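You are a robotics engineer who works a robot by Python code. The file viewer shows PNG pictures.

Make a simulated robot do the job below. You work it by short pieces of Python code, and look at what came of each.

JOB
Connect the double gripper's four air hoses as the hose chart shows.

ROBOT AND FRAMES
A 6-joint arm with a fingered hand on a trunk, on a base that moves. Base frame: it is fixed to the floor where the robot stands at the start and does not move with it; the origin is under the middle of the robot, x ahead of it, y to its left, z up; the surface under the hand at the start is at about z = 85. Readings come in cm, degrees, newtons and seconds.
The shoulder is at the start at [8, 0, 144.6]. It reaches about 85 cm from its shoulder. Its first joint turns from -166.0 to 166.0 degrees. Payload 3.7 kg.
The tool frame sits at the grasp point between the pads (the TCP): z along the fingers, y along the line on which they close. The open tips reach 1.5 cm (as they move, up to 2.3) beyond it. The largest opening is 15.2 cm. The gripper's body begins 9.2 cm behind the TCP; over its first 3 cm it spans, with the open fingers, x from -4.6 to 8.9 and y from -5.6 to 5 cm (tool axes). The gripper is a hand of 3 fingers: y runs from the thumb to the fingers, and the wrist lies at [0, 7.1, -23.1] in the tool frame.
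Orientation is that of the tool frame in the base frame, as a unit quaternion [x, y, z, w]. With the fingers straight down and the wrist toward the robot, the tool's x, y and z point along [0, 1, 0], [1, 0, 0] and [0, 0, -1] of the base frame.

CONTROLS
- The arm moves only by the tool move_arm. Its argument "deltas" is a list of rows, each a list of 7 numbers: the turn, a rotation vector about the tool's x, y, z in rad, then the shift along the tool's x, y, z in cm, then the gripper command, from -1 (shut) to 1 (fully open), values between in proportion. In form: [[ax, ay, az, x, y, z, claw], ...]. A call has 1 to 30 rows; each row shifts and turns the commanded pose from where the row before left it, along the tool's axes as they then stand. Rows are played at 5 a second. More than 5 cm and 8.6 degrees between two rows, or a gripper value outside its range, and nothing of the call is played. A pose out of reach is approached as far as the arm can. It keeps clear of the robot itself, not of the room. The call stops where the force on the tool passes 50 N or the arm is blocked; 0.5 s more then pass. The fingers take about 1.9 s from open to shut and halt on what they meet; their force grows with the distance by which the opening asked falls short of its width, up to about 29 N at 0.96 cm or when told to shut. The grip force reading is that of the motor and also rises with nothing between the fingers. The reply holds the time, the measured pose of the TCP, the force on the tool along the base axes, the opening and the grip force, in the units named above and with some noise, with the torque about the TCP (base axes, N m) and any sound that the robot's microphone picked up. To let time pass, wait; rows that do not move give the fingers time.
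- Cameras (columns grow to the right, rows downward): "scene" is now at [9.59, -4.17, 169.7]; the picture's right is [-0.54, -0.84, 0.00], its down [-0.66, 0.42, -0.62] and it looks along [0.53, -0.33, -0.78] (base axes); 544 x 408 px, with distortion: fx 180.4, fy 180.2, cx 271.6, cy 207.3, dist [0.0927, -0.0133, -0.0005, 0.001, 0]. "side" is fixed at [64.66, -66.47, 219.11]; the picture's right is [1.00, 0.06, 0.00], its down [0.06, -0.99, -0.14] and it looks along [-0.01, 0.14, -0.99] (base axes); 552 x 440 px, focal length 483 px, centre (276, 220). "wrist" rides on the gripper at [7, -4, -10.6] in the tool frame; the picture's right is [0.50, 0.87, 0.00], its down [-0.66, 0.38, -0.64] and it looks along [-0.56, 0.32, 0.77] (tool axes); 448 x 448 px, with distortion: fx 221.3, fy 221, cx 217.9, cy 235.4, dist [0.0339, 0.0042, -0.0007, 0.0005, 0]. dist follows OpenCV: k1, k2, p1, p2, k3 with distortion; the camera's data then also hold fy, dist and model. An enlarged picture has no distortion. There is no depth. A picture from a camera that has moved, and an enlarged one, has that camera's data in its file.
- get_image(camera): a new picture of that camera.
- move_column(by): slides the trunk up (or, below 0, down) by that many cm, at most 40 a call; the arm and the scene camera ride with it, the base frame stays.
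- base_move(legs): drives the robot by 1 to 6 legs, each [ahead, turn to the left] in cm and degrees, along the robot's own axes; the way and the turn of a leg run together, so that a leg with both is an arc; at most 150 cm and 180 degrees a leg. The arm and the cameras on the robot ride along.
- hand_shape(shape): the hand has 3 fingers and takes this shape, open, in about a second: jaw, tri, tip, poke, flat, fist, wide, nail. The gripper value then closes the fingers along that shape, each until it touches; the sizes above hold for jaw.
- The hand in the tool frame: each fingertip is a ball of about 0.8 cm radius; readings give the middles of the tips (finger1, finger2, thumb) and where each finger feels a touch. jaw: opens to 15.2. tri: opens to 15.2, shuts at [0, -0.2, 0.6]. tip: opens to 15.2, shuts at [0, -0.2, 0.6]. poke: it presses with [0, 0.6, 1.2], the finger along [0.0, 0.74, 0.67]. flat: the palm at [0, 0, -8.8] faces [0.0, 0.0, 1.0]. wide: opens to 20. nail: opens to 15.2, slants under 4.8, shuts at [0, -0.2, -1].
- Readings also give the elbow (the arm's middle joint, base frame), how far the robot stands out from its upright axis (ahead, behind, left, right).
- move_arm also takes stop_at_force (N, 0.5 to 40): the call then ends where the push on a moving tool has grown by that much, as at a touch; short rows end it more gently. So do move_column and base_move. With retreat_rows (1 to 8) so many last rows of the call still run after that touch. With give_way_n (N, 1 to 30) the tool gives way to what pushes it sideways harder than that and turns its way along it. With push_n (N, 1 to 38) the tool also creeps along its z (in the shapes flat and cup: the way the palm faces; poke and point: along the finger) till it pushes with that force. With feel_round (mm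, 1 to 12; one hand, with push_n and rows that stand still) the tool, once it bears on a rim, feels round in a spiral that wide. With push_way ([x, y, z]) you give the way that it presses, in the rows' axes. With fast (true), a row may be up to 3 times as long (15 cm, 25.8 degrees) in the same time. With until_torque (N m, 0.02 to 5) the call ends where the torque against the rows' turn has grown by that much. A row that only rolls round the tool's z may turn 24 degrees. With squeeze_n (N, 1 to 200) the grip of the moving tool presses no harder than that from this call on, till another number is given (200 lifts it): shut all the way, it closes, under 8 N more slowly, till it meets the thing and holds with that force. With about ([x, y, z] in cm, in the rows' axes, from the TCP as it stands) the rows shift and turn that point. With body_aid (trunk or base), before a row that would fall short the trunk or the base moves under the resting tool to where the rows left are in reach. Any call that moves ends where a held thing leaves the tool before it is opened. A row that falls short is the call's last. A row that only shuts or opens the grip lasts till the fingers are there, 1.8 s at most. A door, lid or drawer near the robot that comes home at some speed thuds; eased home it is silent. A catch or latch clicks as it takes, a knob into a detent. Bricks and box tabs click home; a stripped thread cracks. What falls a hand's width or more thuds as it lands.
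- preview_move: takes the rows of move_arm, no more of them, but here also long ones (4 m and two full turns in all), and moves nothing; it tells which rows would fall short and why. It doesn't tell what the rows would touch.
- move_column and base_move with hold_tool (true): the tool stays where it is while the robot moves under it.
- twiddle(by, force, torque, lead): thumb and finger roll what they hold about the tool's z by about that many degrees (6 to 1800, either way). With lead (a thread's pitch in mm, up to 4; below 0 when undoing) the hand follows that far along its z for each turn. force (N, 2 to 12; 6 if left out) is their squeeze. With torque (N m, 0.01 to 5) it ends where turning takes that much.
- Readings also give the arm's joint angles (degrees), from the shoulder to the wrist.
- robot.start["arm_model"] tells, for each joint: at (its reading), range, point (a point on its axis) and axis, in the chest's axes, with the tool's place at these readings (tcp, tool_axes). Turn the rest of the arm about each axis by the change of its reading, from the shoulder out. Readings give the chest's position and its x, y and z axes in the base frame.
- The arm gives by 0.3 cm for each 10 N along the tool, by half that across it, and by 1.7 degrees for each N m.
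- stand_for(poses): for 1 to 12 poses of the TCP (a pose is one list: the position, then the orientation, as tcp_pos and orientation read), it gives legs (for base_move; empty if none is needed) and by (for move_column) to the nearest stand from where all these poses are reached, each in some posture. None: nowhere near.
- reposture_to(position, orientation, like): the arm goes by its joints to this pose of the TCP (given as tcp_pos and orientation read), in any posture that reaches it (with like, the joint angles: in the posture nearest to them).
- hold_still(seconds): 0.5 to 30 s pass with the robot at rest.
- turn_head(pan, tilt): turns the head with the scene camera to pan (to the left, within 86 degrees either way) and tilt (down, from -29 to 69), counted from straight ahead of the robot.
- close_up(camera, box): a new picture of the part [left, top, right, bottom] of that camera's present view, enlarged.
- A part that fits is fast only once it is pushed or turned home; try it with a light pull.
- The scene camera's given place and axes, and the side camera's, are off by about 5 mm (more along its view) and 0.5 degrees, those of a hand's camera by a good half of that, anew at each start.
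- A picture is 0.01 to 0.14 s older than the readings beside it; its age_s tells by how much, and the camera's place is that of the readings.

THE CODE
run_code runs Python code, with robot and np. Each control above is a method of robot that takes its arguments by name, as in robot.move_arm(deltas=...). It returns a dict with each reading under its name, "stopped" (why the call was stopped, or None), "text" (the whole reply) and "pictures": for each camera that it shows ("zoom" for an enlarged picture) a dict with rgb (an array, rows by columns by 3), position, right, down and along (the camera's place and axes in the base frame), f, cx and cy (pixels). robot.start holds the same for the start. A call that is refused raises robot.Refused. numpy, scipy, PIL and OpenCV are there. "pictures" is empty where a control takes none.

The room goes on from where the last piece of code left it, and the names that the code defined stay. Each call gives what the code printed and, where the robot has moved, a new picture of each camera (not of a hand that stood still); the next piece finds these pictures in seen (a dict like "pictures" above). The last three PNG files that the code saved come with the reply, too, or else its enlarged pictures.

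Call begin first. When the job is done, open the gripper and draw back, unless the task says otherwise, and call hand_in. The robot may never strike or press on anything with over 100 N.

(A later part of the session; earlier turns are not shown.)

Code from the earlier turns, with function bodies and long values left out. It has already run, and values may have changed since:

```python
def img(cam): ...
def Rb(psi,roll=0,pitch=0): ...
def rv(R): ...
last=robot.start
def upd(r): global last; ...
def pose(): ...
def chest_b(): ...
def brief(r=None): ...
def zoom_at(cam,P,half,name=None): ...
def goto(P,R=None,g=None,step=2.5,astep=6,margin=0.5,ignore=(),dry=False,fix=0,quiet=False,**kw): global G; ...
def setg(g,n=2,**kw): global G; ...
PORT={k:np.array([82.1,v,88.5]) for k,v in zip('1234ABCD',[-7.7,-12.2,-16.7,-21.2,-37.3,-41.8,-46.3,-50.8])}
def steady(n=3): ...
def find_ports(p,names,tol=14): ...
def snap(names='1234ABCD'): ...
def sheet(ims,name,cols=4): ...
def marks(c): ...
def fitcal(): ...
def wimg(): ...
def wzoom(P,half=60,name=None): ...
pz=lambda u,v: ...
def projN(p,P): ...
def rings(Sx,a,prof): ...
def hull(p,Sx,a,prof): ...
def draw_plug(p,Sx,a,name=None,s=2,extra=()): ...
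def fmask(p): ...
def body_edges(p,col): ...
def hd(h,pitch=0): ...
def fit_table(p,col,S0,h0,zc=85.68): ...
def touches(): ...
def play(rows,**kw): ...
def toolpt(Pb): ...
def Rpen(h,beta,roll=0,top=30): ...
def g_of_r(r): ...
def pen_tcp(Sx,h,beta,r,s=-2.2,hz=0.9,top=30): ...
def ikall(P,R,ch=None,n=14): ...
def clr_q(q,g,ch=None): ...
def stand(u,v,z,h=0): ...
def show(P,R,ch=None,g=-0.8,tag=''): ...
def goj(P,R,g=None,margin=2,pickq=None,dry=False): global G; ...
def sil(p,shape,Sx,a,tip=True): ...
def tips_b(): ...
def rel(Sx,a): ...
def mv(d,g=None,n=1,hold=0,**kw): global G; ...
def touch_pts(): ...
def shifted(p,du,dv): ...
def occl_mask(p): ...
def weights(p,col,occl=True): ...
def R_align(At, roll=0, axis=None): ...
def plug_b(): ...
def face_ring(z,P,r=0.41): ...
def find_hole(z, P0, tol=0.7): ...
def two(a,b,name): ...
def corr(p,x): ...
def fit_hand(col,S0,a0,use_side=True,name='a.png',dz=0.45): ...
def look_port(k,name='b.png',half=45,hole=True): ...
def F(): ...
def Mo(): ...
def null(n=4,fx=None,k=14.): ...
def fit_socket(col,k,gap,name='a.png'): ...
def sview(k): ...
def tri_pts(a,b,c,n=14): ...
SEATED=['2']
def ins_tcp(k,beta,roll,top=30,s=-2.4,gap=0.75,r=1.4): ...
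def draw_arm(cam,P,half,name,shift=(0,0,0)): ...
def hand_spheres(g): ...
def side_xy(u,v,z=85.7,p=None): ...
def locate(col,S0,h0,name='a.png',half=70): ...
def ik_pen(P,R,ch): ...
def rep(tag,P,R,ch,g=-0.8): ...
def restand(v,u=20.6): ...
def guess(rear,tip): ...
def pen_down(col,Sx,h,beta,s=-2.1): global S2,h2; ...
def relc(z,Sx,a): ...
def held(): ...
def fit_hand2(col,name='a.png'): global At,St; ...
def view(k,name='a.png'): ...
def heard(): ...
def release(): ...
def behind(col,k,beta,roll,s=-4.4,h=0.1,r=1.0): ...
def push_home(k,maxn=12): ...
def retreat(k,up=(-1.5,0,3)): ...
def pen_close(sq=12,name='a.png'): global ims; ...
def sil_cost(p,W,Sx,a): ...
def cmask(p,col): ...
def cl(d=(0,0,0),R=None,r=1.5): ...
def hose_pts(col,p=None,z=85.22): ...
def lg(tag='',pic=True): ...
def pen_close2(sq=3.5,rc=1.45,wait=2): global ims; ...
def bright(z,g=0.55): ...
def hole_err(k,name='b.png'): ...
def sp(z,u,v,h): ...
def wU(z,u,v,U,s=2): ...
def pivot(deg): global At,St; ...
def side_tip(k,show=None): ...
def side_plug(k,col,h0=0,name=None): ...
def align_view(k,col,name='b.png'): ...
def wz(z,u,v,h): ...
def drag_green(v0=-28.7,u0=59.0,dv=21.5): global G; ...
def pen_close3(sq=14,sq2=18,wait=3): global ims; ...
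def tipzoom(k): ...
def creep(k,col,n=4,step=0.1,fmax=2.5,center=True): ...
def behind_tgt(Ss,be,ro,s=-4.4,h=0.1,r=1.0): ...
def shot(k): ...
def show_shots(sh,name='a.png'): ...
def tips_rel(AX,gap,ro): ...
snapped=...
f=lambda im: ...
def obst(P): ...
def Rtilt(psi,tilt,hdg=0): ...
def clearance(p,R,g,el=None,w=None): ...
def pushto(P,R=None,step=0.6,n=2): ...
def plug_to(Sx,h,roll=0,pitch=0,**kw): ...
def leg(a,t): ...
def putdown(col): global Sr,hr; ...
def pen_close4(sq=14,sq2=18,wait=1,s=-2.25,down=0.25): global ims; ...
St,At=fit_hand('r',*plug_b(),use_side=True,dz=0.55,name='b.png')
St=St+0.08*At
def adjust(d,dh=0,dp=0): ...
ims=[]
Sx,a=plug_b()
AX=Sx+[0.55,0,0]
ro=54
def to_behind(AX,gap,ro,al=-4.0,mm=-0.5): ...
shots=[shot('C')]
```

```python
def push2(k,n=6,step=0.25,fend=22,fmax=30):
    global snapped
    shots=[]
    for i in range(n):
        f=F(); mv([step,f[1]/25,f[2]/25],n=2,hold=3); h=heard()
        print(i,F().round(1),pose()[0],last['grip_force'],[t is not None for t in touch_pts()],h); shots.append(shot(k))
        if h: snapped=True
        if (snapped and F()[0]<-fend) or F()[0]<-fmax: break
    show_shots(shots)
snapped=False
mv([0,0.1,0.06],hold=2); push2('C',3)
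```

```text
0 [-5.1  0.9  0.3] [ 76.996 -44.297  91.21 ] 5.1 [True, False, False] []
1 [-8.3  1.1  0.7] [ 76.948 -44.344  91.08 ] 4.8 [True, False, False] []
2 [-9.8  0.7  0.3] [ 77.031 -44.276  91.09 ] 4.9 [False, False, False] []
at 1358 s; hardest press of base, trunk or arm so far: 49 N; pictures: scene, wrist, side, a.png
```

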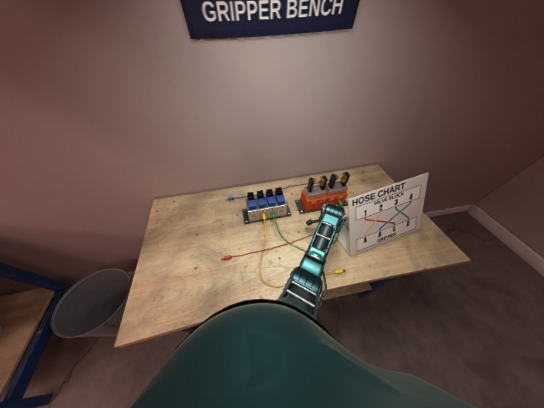

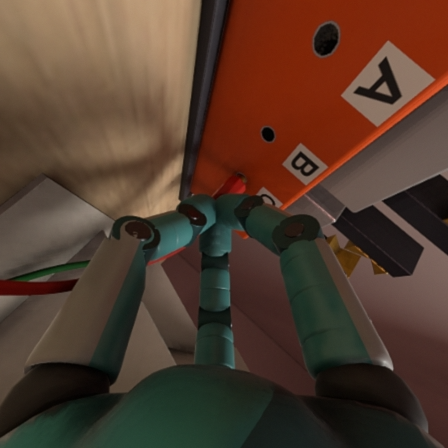

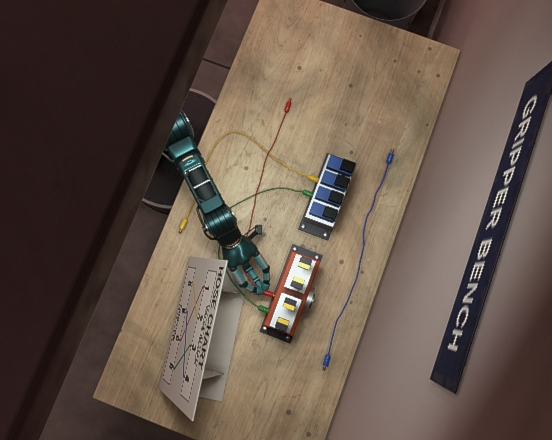

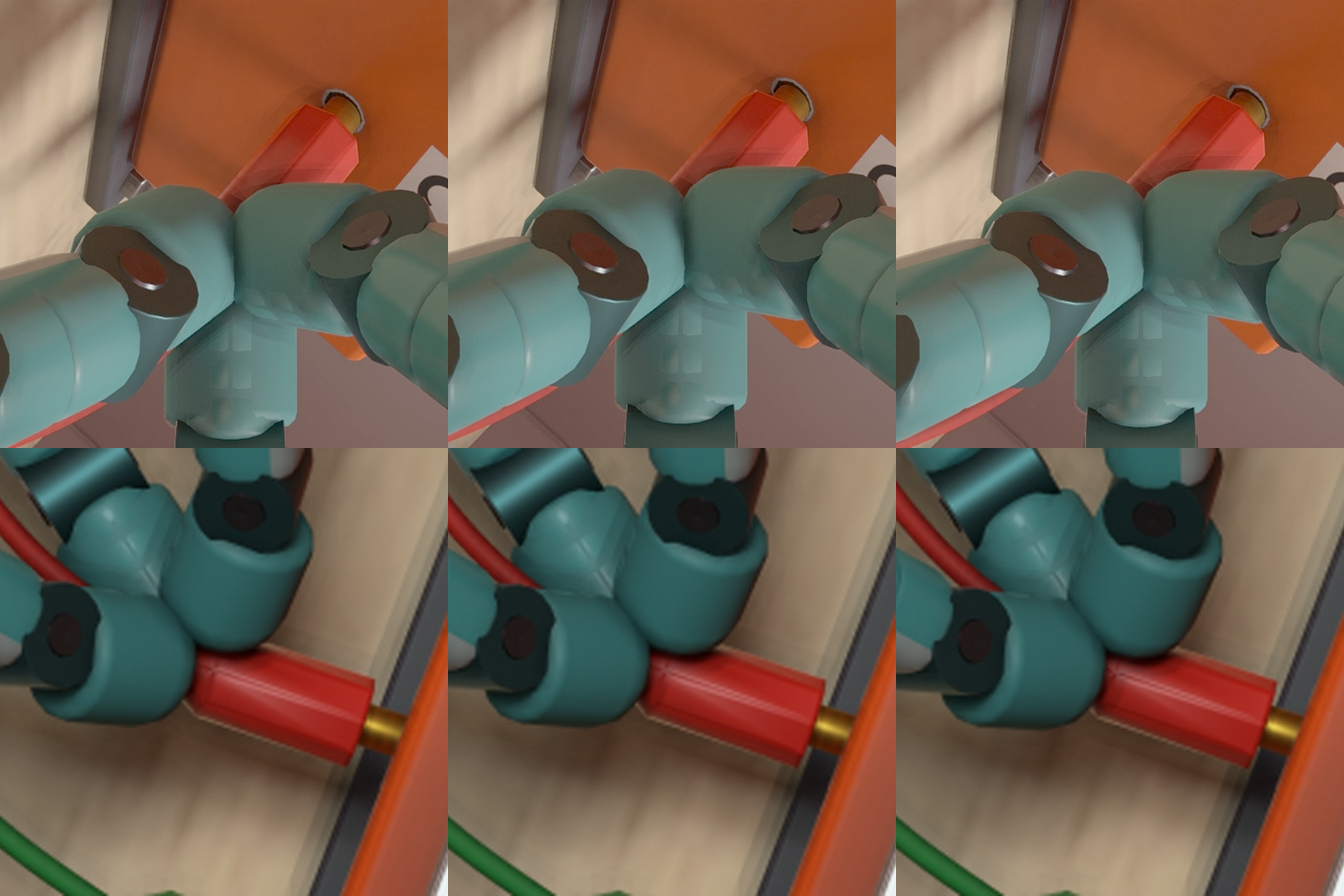

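```python
push2('C',3)
```

```text
0 [-12.4   0.8   0.3] [ 77.123 -44.436  90.94 ] 5.2 [False, True, False] []
1 [-14.6   0.6   0.4] [ 77.255 -44.321  90.92 ] 4.5 [False, True, True] []
2 [-14.4   0.6   0.4] [ 77.754 -44.176  90.97 ] 4.8 [False, True, True] ['heard: snap']
at 1361 s; hardest press of base, trunk or arm so far: 49 N; pictures: scene, wrist, side, a.png
```

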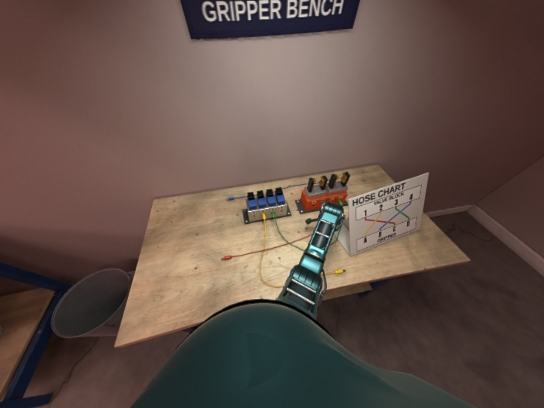

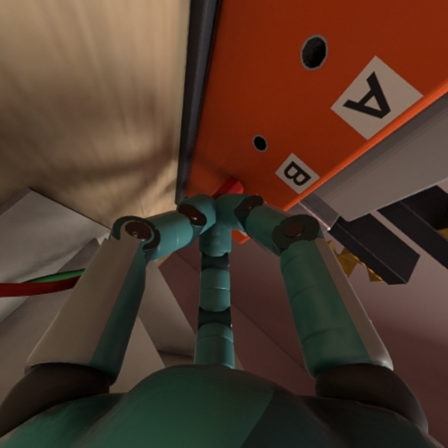

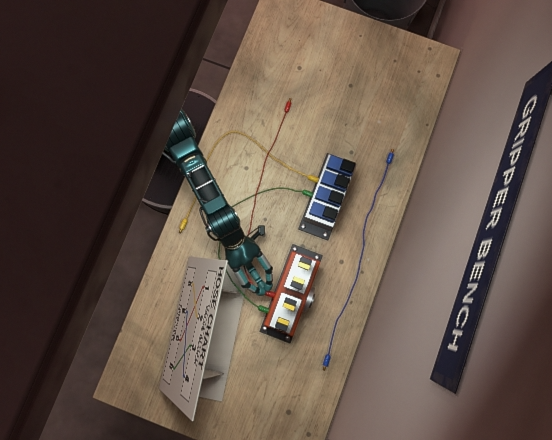

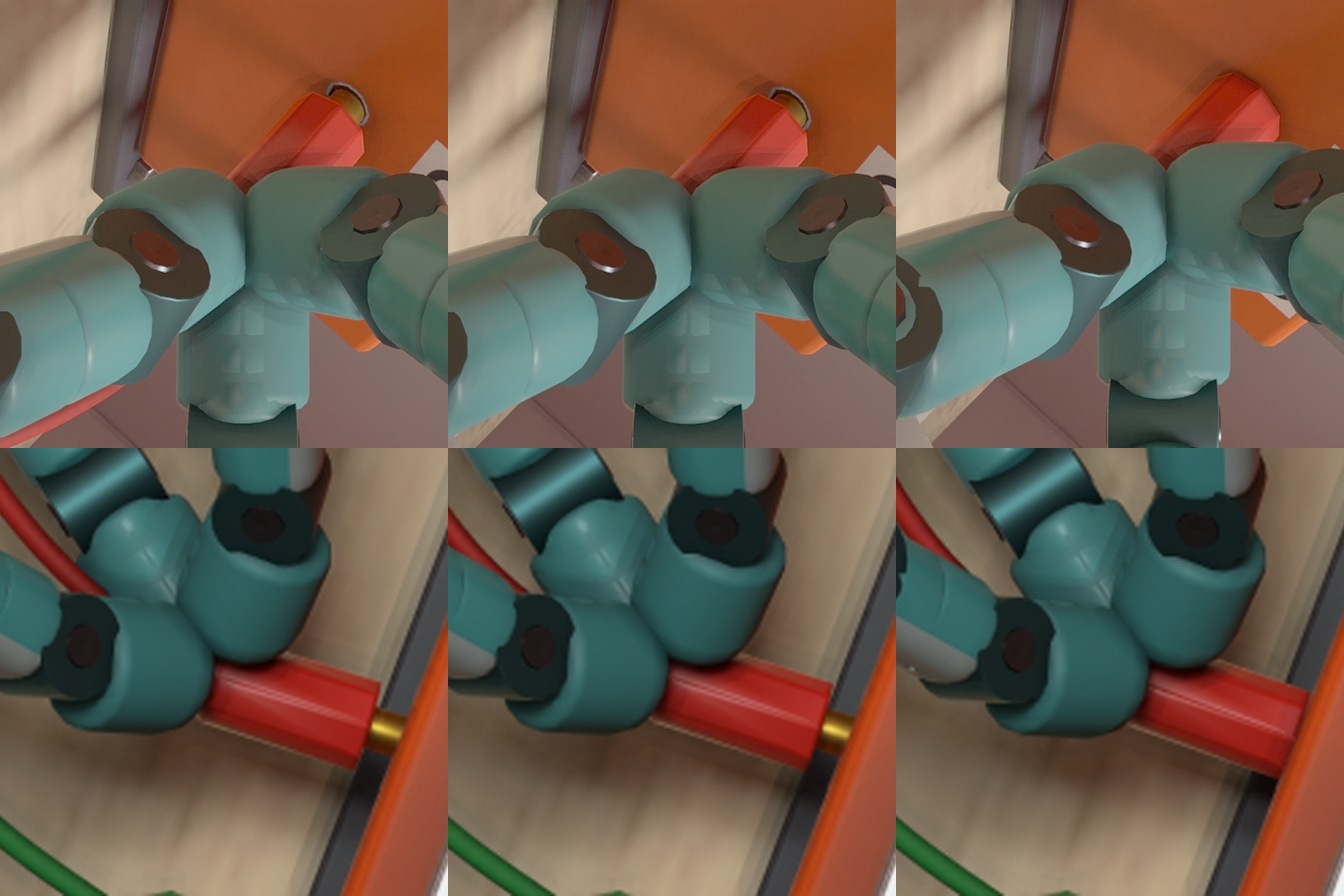

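```python
push2('C',2,fend=18); SEATED.append('C')
shots=[]
for i in range(3): mv([-0.7,0,0],n=2,hold=1); print(F().round(1),end=' ')
shots.append(shot('C'))
mv([-0.4,0,0],g_of_r(2.2),n=2,hold=4); print(F(),touch_pts()); shots.append(shot('C')); cl((0,2,1),r=2.2)
m=np.array([0,np.sin(np.radians(ro)),np.cos(np.radians(ro))])
p,R=pose(); goto(p+2.5*m,step=0.8,ignore=('plugs',),quiet=True); print(F()); shots.append(shot('C'))
p,R=pose(); goto(p+[0,4,2.5],step=0.8,quiet=True); print(F()); shots.append(shot('C'))
show_shots(shots)
```

```text
0 [-13.4   1.5  -0.2] [ 77.774 -44.17   91.01 ] 4.3 [False, True, True] []
1 [-17.4   1.5   0.8] [ 77.853 -44.156  91.03 ] 5.0 [False, True, True] []
[-8.6 -0.5  0.9] [ 0.6  0.8 -0.1] [0.8 0.2 0.2] [0.019 0.174 0.17 ] [None, None, None]
clear [0 2 1] 0.0 {'table': (3.4, 9), 'grip': (2.6, 0), 'chart': (3.0, 12), 'rib': (3.7, 6), 'plugs': (2.5, 4)}
[-0.28   0.227 -0.1  ]
[ 0.174  0.787 -1.   ]
at 1371 s; hardest press of base, trunk or arm so far: 49 N; pictures: scene, wrist, side, a.png
```

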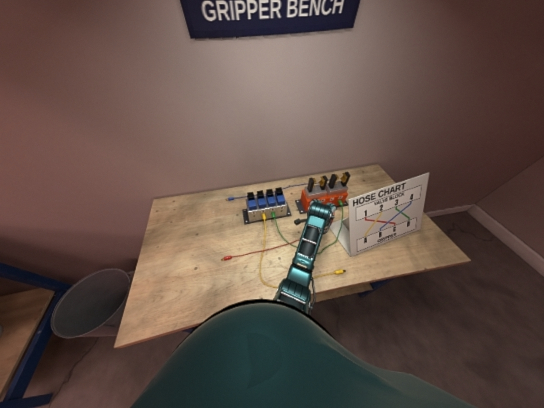

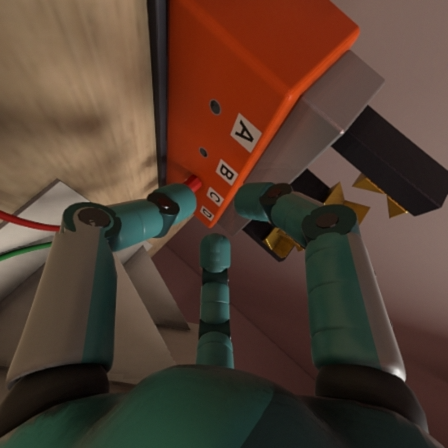

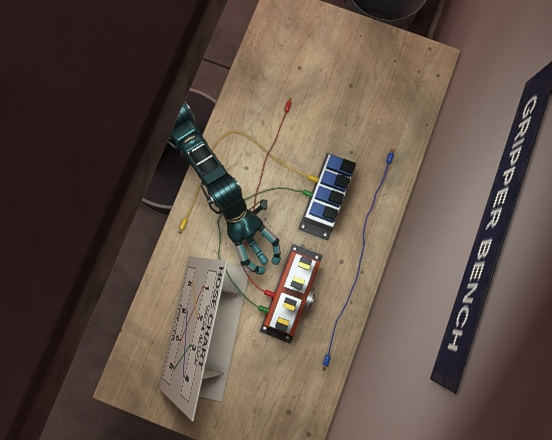

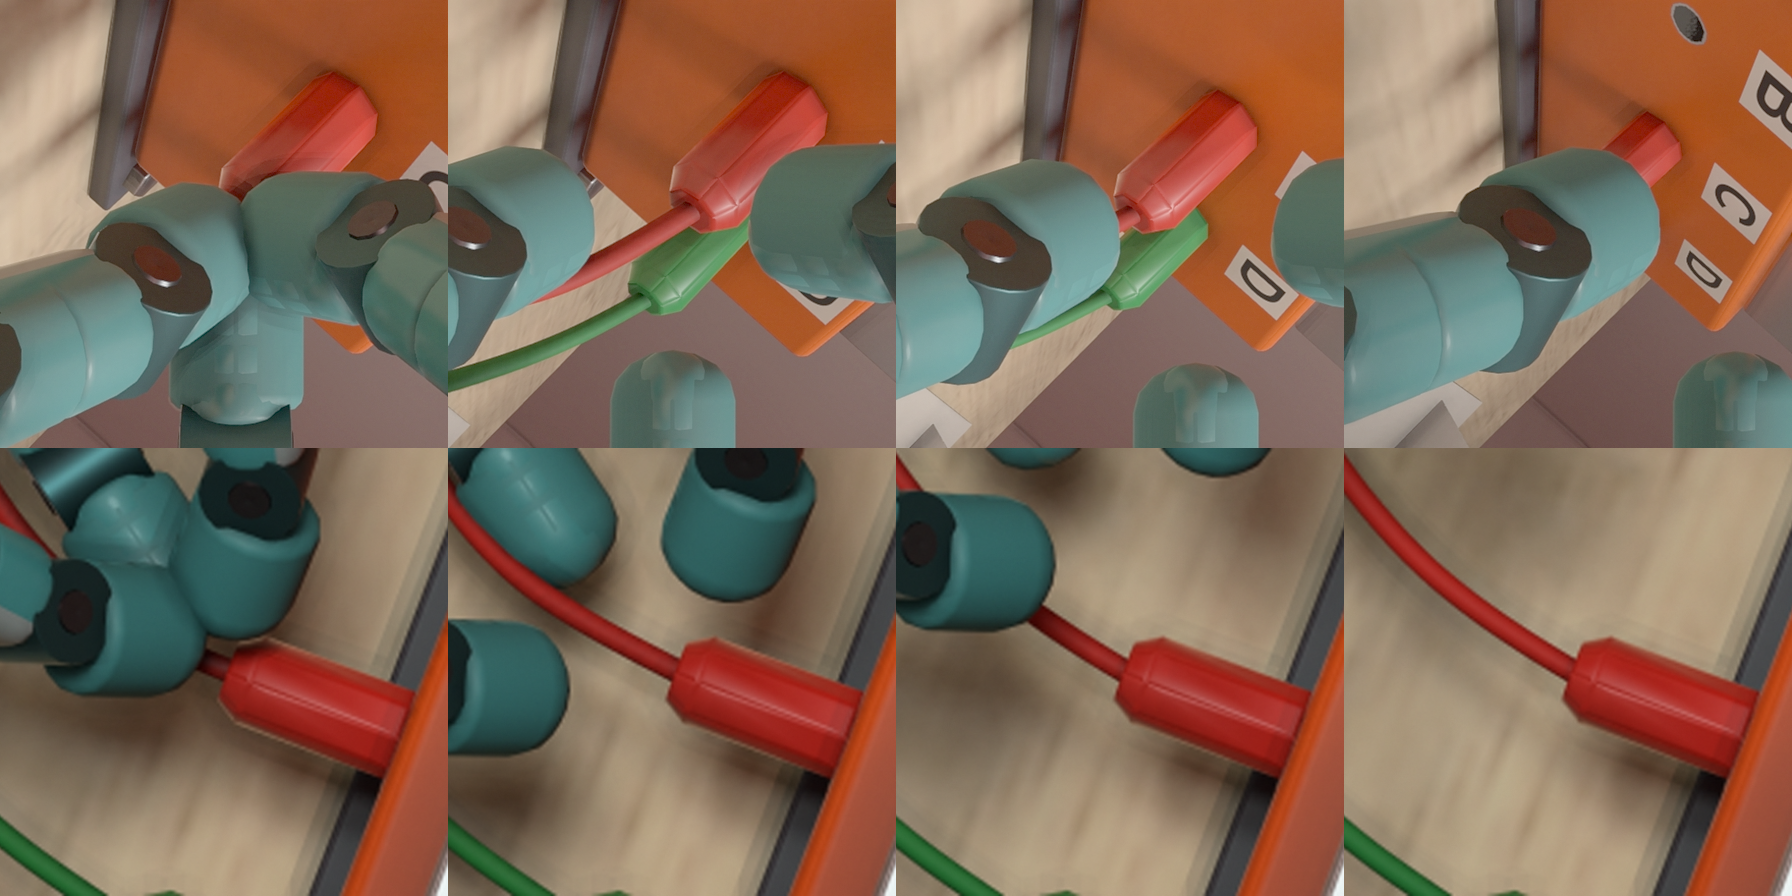

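```python
p,R=pose(); goto(p+[-2,8,5],step=1.5,quiet=True)
S=img('side'); Sg,hg=guess((287.3,110.5),(290.8,98))
ch=chest_b()
for pos in ([72,0],[74,3],[70,5]):
    for h in (-20,0,15,30,45):
        rep('%s h%d'%(pos,h),pen_tcp(np.array([*pos,85.68]),h,46,1.9,-2.15,hz=0.5),Rpen(h,46),ch,g=g_of_r(2.9))
C=Sg-1.5*hd(hg)
show(C+[0,0,-0.7],Rb(hg-180),None,g_of_r(2.75),'nail pick'); show(C+[0,0,6],Rb(hg-180),None,g_of_r(2.75),'nail hover'); show(np.array([72,2,85.]),Rb(-175),None,g_of_r(2.75),'nail place')
for ro in (0,15,30):
    Ri=R_align(At,ro,hd(1)); rep('port 1 roll %d'%ro,PORT['1']-[0.6,0,0]-Ri@St,Ri,ch,g=g_of_r(1.3)); rep('   back',PORT['1']-[2.6,0,0]-Ri@St,Ri,ch,g=g_of_r(2.25))
```

```text
guess [65.802  7.91  85.68 ] 95.42322908040705
   [72, 0] h-20 (array([ -9.,  -4.,   0., 115.,  22., -78.,  75.]), {'table': (-0.7, 8)})
   [72, 0] h0 (array([  3.,  -2.,   0., 113.,  36., -92.,  49.]), {'table': (-0.7, 8)})
   [72, 0] h15 (array([   9.,    2.,    0.,  109.,   41., -105.,   33.]), {'table': (-0.7, 4)})
   [72, 0] h30 None
   [72, 0] h45 None
   [74, 3] h-20 (array([-15.,  -0.,   0., 111.,  19., -76.,  80.]), {'table': (-0.6, 8)})
   [74, 3] h0 (array([ -4.,   1.,   0., 110.,  33., -89.,  54.]), {'table': (-0.7, 8)})
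   [74, 3] h15 (array([   3.,    4.,    0.,  105.,   40., -101.,   37.]), {'table': (-0.7, 4)})
   [74, 3] h30 (array([   8.,   10.,    0.,   98.,   42., -111.,   21.]), {'table': (-0.7, 4)})
   [74, 3] h45 None
   [70, 5] h-20 (array([-21.,  -6.,   0., 117.,  15., -75.,  86.]), {'table': (-0.7, 8)})
   [70, 5] h0 (array([ -8.,  -6.,   0., 117.,  32., -87.,  57.]), {'table': (-0.7, 8)})
   [70, 5] h15 (array([  -0.,   -2.,    0.,  113.,   39., -100.,   40.]), {'table': (-0.7, 4)})
   [70, 5] h30 (array([   5.,    3.,    0.,  107.,   42., -111.,   24.]), {'table': (-0.7, 4)})
   [70, 5] h45 None
nail pick none
nail hover none
nail place [  -1.   25.    0.   81.   42. -106.   95.] {'table': (-0.8, 0)}
   port 1 roll 0 (array([  14.,   17.,    0.,   99.,   41., -104.,   43.]), {'plugs': (0.8, 5)})
      back (array([  15.,   14.,    0.,  104.,   41., -106.,   44.]), {'plugs': (1.5, 4)})
   port 1 roll 15 (array([   6.,   15.,    0.,  104.,   24., -104.,   43.]), {'plugs': (1.4, 5)})
      back (array([   6.,   12.,    0.,  108.,   24., -105.,   44.]), {'plugs': (1.7, 4)})
   port 1 roll 30 (array([  -3.,   14.,    0.,  104.,    7., -102.,   43.]), {'plugs': (2.1, 5)})
      back (array([  -3.,   11.,    0.,  109.,    7., -103.,   43.]), {'table': (3.4, 9), 'plugs': (2.0, 4)})
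at 1373 s; hardest press of base, trunk or arm so far: 49 N; pictures: scene, wrist, side
```

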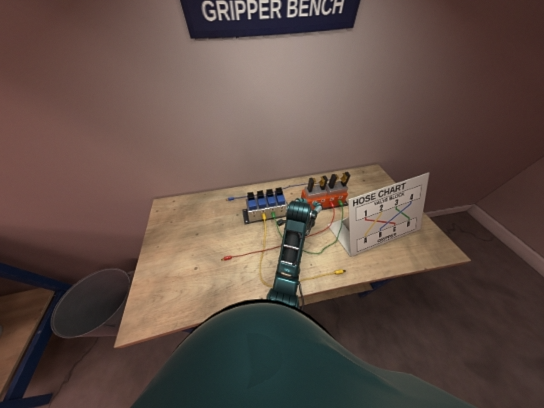

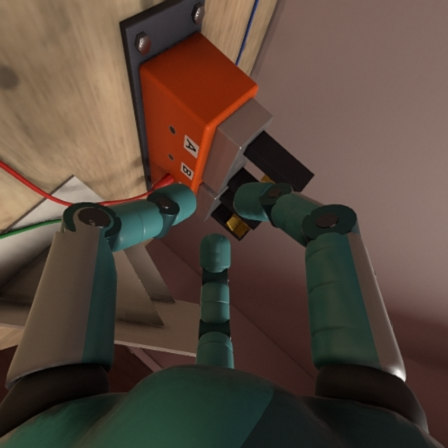

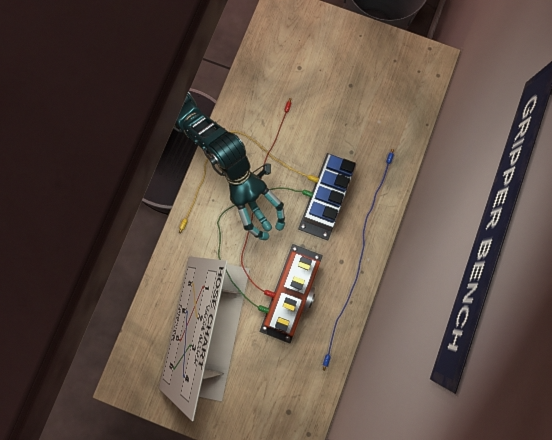

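```python
show(C+[0,0,-0.7],Rb(hg-2),None,g_of_r(2.75),'nail pick'); show(C+[0,0,6],Rb(hg-2),None,g_of_r(2.75),'nail hover')
for psi in (60,30,0,-20): show(np.array([71,-1,85.]),Rb(psi),None,g_of_r(2.75),'nail place %d'%psi)
for psi in (60,30,0,-20): show(np.array([71,-1,88.]),Rb(psi),None,g_of_r(2.75),'nail carry %d'%psi)
print(last['joint angles'])
```

```text
nail pick [ -20.    5.    0.  111.  -10.  -76. -166.] {'table': (-0.8, 0)}
nail hover [ -20.    9.    0.  120.   -9.  -91. -169.] {}
nail place 60 [ -12.   13.    0.  100.  -25.  -81. -143.] {'table': (-0.8, 0)}
nail place 30 [ -15.   18.    0.   92.  -38.  -95. -116.] {'table': (-0.8, 0)}
nail place 0 [ -16.   24.    0.   83.  -42. -111.  -91.] {'table': (-0.8, 0)}
nail place -20 none
nail carry 60 [ -12.   14.    0.  104.  -24.  -86. -146.] {'table': (1.6, 8)}
nail carry 30 [ -15.   19.    0.   97.  -39. -100. -119.] {'table': (1.6, 8)}
nail carry 0 none
nail carry -20 none
[24.0, 16.8, 0.0, 114.2, -6.5, -108.2, 4.8]
at 1373 s; hardest press of base, trunk or arm so far: 49 N; pictures: none, as the robot has not moved
```

```python
for cz in (141,146):
    ch=stand(21.05,-3.3,cz,-2.6)
    show(C+[0,0,-0.7],Rb(hg-2),ch,g_of_r(2.75),'%d pick A'%cz); show(C+[0,0,-0.7],Rb(hg-182),ch,g_of_r(2.75),'%d pick B'%cz); show(C+[0,0,5],Rb(hg-182),ch,g_of_r(2.75),'%d hover B'%cz)
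    for psi in (0,-20,-180,-200): show(np.array([71,-1,87.5]),Rb(psi),ch,g_of_r(2.75),'  carry %d'%psi)
```

```text
141 pick A [ -21.    2.    0.   97.  -11.  -61. -164.] {'table': (-0.8, 0)}
141 pick B none
141 hover B none
  carry 0 [ -16.   23.    0.   73.  -40. -103.  -84.] {'table': (1.1, 8)}
  carry -20 [ -14.   28.    0.   66.  -36. -113.  -67.] {'table': (1.1, 8)}
  carry -180 [   3.   22.    0.   76.   40. -100.   90.] {'table': (1.1, 4)}
  carry -200 [  3.  17.   0.  83.  39. -89. 107.] {'table': (1.1, 4)}
146 pick A [ -21.    3.    0.   86.  -12.  -50. -161.] {'table': (-0.8, 0)}
146 pick B [ -16.   32.    0.   41.    7. -112.   10.] {'table': (-0.8, 0)}
146 hover B none
  carry 0 [-16.  24.   0.  60. -39. -94. -77.] {'table': (1.1, 8)}
  carry -20 [ -14.   30.    0.   51.  -34. -102.  -59.] {'table': (1.1, 8)}
  carry -180 [  3.  23.   0.  64.  40. -91.  83.] {'table': (1.1, 0)}
  carry -200 [  3.  18.   0.  71.  39. -80. 100.] {'table': (1.1, 4)}
at 1373 s; hardest press of base, trunk or arm so far: 49 N; pictures: none, as the robot has not moved
```

```python
upd(robot.move_column(by=9.5)); brief()
goj(C+[0,0,12],Rb(hg-2),g=g_of_r(2.75))
upd(robot.hand_shape(shape='nail')); G=1; mv([0,0,0],g_of_r(2.75),hold=5)
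goto(C+[-0.3,0,3.0],Rb(hg-2),quiet=True)
Sr,hr=locate('r',Sg,hg,'a.png')
```

```text
t 1374.6 tcp [ 74.472 -30.074 109.38 ] psi -125.1 z [ 0.717 -0.533 -0.448] F [0.006 0.316 0.   ] open 2.7 grip 0.0 q [24.0, 16.8, 0.0, 114.0, -6.5, -108.0, 4.8]  
   > hardest press of base, trunk or arm so far: 49 N
   > stops so far: 1
  goj [ -20.    7.    0.  115.   -9.  -83. -168.] {'valve': (7.2, 8)}
t 1381.7 tcp [66.084  6.443 97.74 ] psi 93.3 z [ 0.003 -0.002 -1.   ] F [-0.191 -0.059  0.7  ] open 3.83 grip 0.1 q [-20.6, 6.8, 0.0, 115.5, -9.7, -83.3, -167.4]  
   > joints allow a turn about the tool's z of: [70.0, 0.0]
   > hardest press of base, trunk or arm so far: 49 N
   > stops so far: 1
plug shoulder [65.544  8.183 85.68 ] heading 93.5 fill 1.03
at 1388 s; hardest press of base, trunk or arm so far: 49 N; pictures: scene, wrist, side, a.png
```

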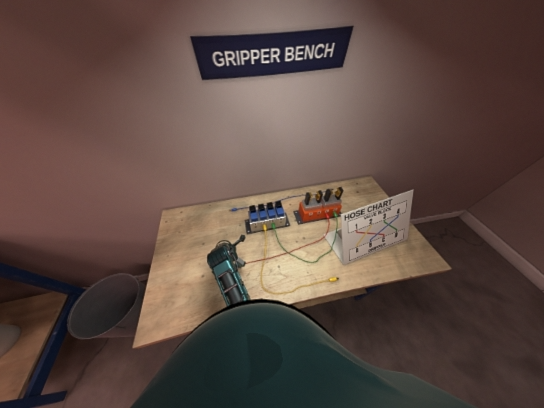

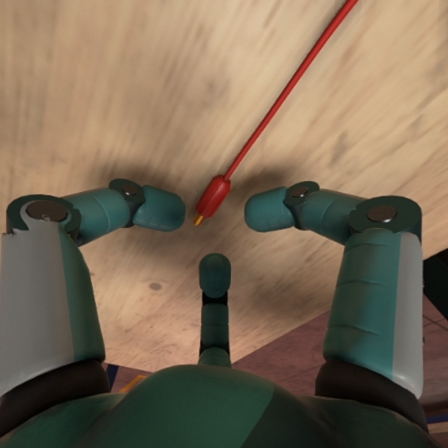

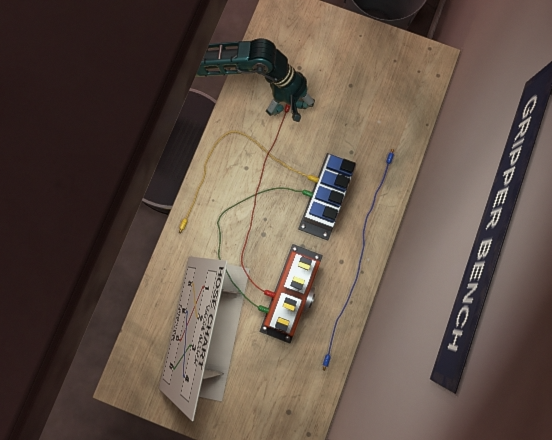

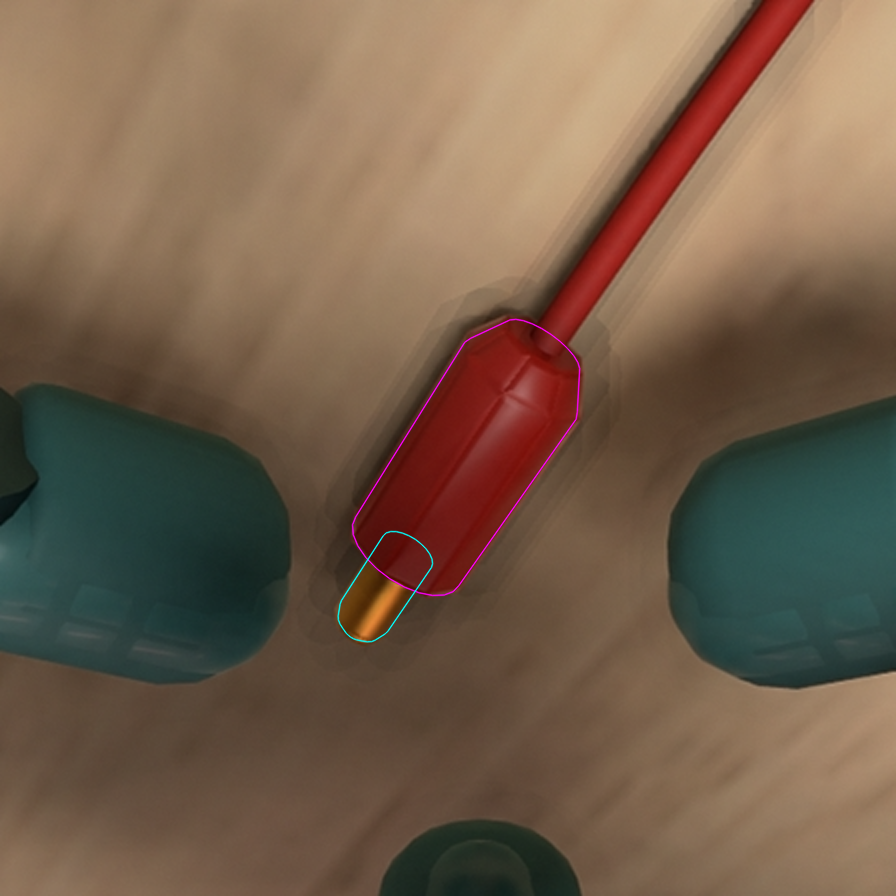

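```python
def nail_pick(col,Sx,h):
    global G,ims
    C=Sx-1.5*hd(h); p,R=wimg()['tool']; d=C+0.3*R[:,1]-p
    mv([d[0],d[1],86.3-p[2]],n=3,hold=1)
    mv([0,0,-2.0],n=12,stop_at_force=3); print(last['stopped'] is not None,pose()[0],F())
    ims=[]; lg('down')
    G=-1; upd(robot.move_arm(deltas=[[0,0,0,0,0,0,-1]]*6,squeeze_n=6,push_n=3)); lg('shut')
    mv([0,0,2.0],n=3,hold=2); lg('up')
    mv([0,0,0],hold=4,squeeze_n=12); lg('sq'); sheet(ims,'a.png',4)
nail_pick('r',Sr,hr)
```

```text
True [65.206  6.704 84.76 ] [0.322 0.31  1.3  ]
down r [2.74 2.71 2.72] z [-1.01 -1.   -0.97] open 3.93 grip 0.0 F [0.3 0.3 1.3] [None, None, [0.13, -2.68, -0.25]] sep 0.00 tipsep 4.71
shut r [1.39 1.6  1.86] z [-1.08 -1.14 -0.97] open 1.86 grip 6.8 F [ 0.1 -0.   2.9] [[1.18, 0.08, -1.06], [-1.28, 0.23, -1.1], [0.04, -1.42, -0.86]] sep 2.13 tipsep 3.01
up r [1.31 1.6  1.84] z [-1.1  -1.14 -1.12] open 1.76 grip 5.7 F [-0.1  0.3 -0.1] [[1.24, 0.14, -1.07], [-1.2, 0.24, -1.07], [0.0, -1.2, -1.09]] sep 1.87 tipsep 2.99
sq r [1.18 1.23 1.75] z [-1.08 -1.18 -0.95] open 1.49 grip 11.7 F [-0.   0.1 -0.1] [[0.98, -0.02, -0.86], [-1.02, 0.08, -1.15], [-0.01, -1.41, -1.11]] sep 1.80 tipsep 2.65
at 1397 s; hardest press of base, trunk or arm so far: 49 N; pictures: scene, wrist, side, a.png
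```

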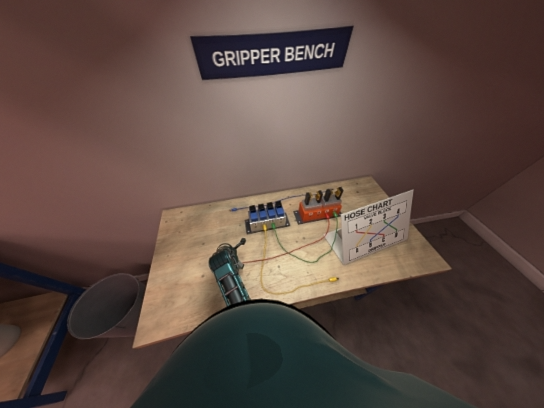

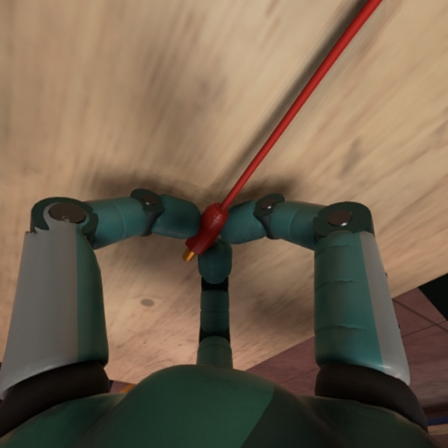

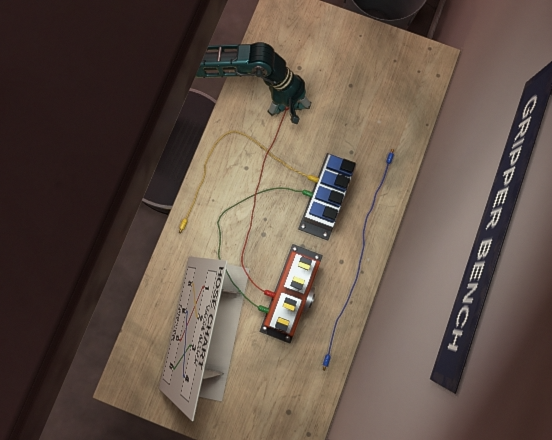

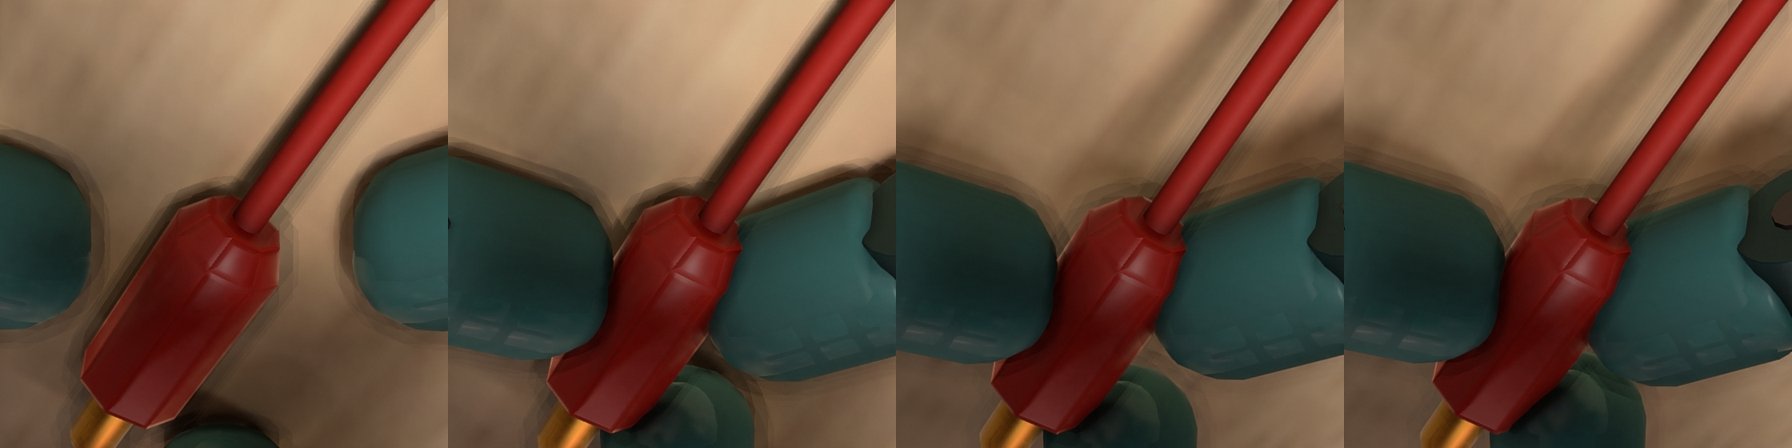

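```python
goto([67.5,2,87.5],Rb(50),step=0.8,astep=4,quiet=True)
goto([71.5,-1.5,86.8],Rb(-10),step=0.8,astep=4,ignore=('table',)); held()
zoom_at('side',[70,-10,86],60,'b.png')
def nail_place():
    mv([0,0,-2.4],n=12,stop_at_force=2.5); print(last['stopped'] is not None,pose()[0],F())
    mv([0,0,0.1],g_of_r(2.75),hold=5); mv([0,0,3.0],n=4,hold=1)
nail_place(); p,R=pose()
Sr,hr=locate('r',np.array([p[0],p[1],85.68])+1.5*hd(-5),-5,'a.png')
```

```text
Traceback (most recent call last):
  File "code245", line 1, in <module>
    goto([67.5,2,87.5],Rb(50),step=0.8,astep=4,quiet=True)
    ~~~~^^^^^^^^^^^^^^^^^^^^^^^^^^^^^^^^^^^^^^^^^^^^^^^^^^
  File "code19", line 44, in goto
    if bad: raise RuntimeError('clearance %s'%bad)
            ^^^^^^^^^^^^^^^^^^^^^^^^^^^^^^^^^^^^^^
RuntimeError: clearance [('table', (0.28048257666619913, 4))]
at 1397 s; hardest press of base, trunk or arm so far: 49 N; pictures: none, as the robot has not moved
```

```python
goto([67.5,2,87.5],Rb(50),step=0.8,astep=4,quiet=True,ignore=('table',))
goto([71.5,-1.5,86.8],Rb(-10),step=0.8,astep=4,ignore=('table',)); held()
zoom_at('side',[70,-10,86],60,'b.png')
def nail_place():
    mv([0,0,-2.4],n=12,stop_at_force=2.5); print(last['stopped'] is not None,pose()[0],F())
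    mv([0,0,0.1],g_of_r(2.75),hold=5); mv([0,0,3.0],n=4,hold=1)
nail_place(); p,R=pose()
Sr,hr=locate('r',np.array([p[0],p[1],85.68])+1.5*hd(-5),-5,'a.png')
```

```text
check: ikerr 0.00 qend [ -14.   27.    0.   60.  -38. -102.  -71.] {'table': (0.4, 0)}
t 1402.9 tcp [71.603 -1.39  86.5  ] psi -10.0 z [ 0.002  0.004 -1.   ] F [ 0.185 -0.257 -0.9  ] open 1.53 grip 12.2 q [-14.1, 27.2, 0.0, 59.7, -37.2, -101.1, -71.0]  
   > touch: [[0.99, 0.05, -1.07], [-1.13, 0.14, -1.16], [0.02, -1.3, -1.05]]
   > joints allow a turn about the tool's z of: [250.0, -90.0]
   > hardest press of base, trunk or arm so far: 49 N
   > stops so far: 1
   held 12.2 1.53
True [71.745 -1.409 84.63 ] [0.138 0.567 0.4  ]
plug shoulder [73.499 -1.543 85.68 ] heading 12.1 fill 0.98
at 1409 s; hardest press of base, trunk or arm so far: 49 N; pictures: scene, wrist, side, b.png, a.png
```

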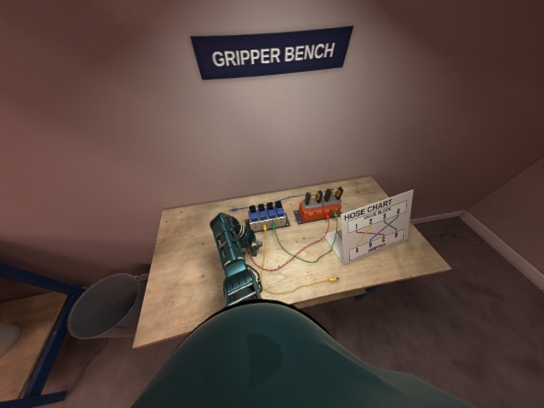

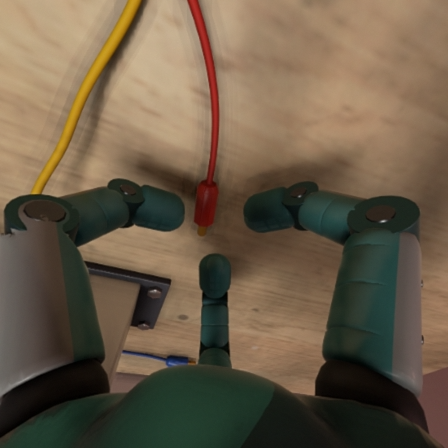

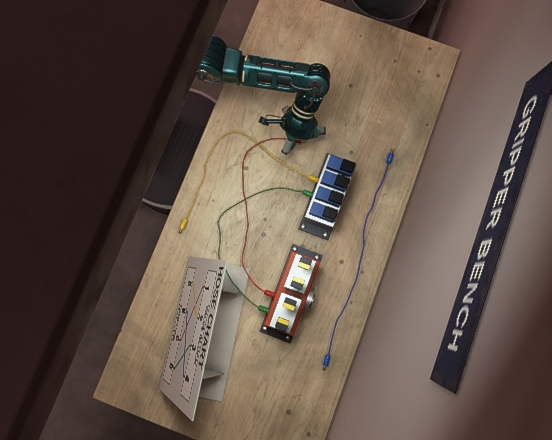

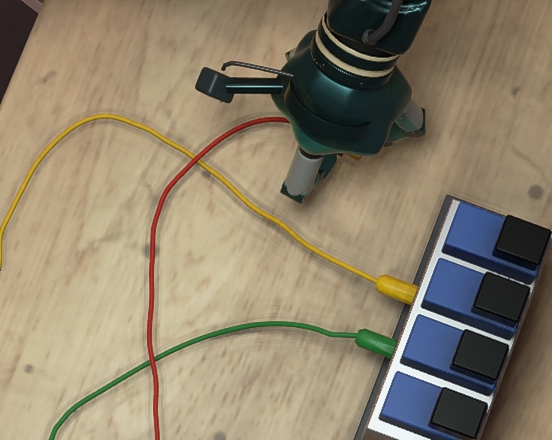

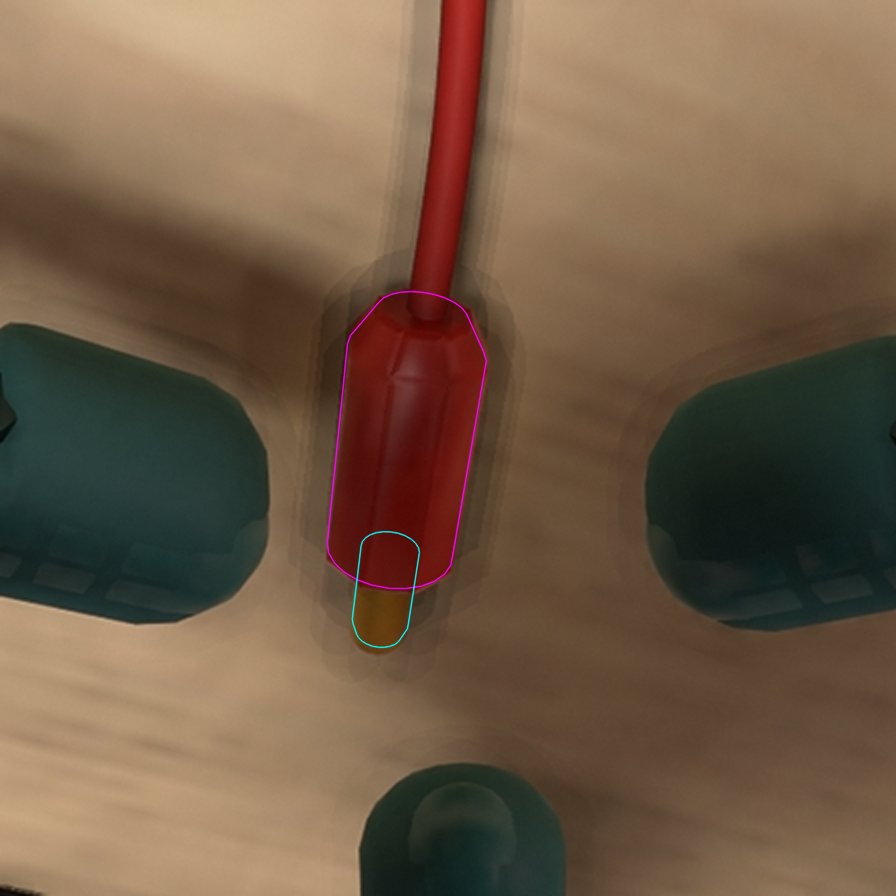

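```python
p,R=pose(); goto(p+[-1,2,7],Rtilt(0,12,0),quiet=True)
upd(robot.hand_shape(shape='jaw')); G=1; mv([0,0,0],g_of_r(2.9),hold=5)
Ph=pen_tcp(Sr,hr,46,1.9,-2.3)+[0,0,7]; q=ik_pen(Ph,Rpen(hr,46),chest_b()); print(q)
goj(None,None,pickq=q)
upd(robot.move_column(by=-3)); 
pen_down('r',Sr,hr,46,s=-2.3)
```

```text
[ 10.634   2.948   0.    102.469  39.896 -99.877  30.407]
  goj [  11.    3.    0.  102.   40. -100.   30.] {'table': (5.1, 8), 'valve': (5.4, 5), 'plugs': (7.7, 5)}
t 1419.4 tcp [71.456 -1.928 93.95 ] psi -129.1 z [ 0.678  0.148 -0.72 ] F [ 0.059 -0.191 -0.5  ] open 4.24 grip 0.1 q [10.7, 3.0, 0.0, 102.4, 40.1, -100.0, 30.3]  
   > joints allow a turn about the tool's z of: [120.0, -210.0]
   > hardest press of base, trunk or arm so far: 49 N
   > stops so far: 1
plug shoulder [72.872 -1.979 85.68 ] heading 11.4 fill 0.92
plug shoulder [72.792 -2.069 85.68 ] heading 11.1 fill 0.77
stopped
plug shoulder [72.799 -1.945 85.68 ] heading 10.8 fill 0.96
tips rel [[0.27, -0.14, 2.7], [-2.35, -2.26, 0.14], [-2.28, 1.83, 0.19]] [None, None, [-0.44, -2.53, 1.54]] [-0.641 -0.095  0.87 ]
at 1426 s; hardest press of base, trunk or arm so far: 49 N; pictures: scene, wrist, side, a.png
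```

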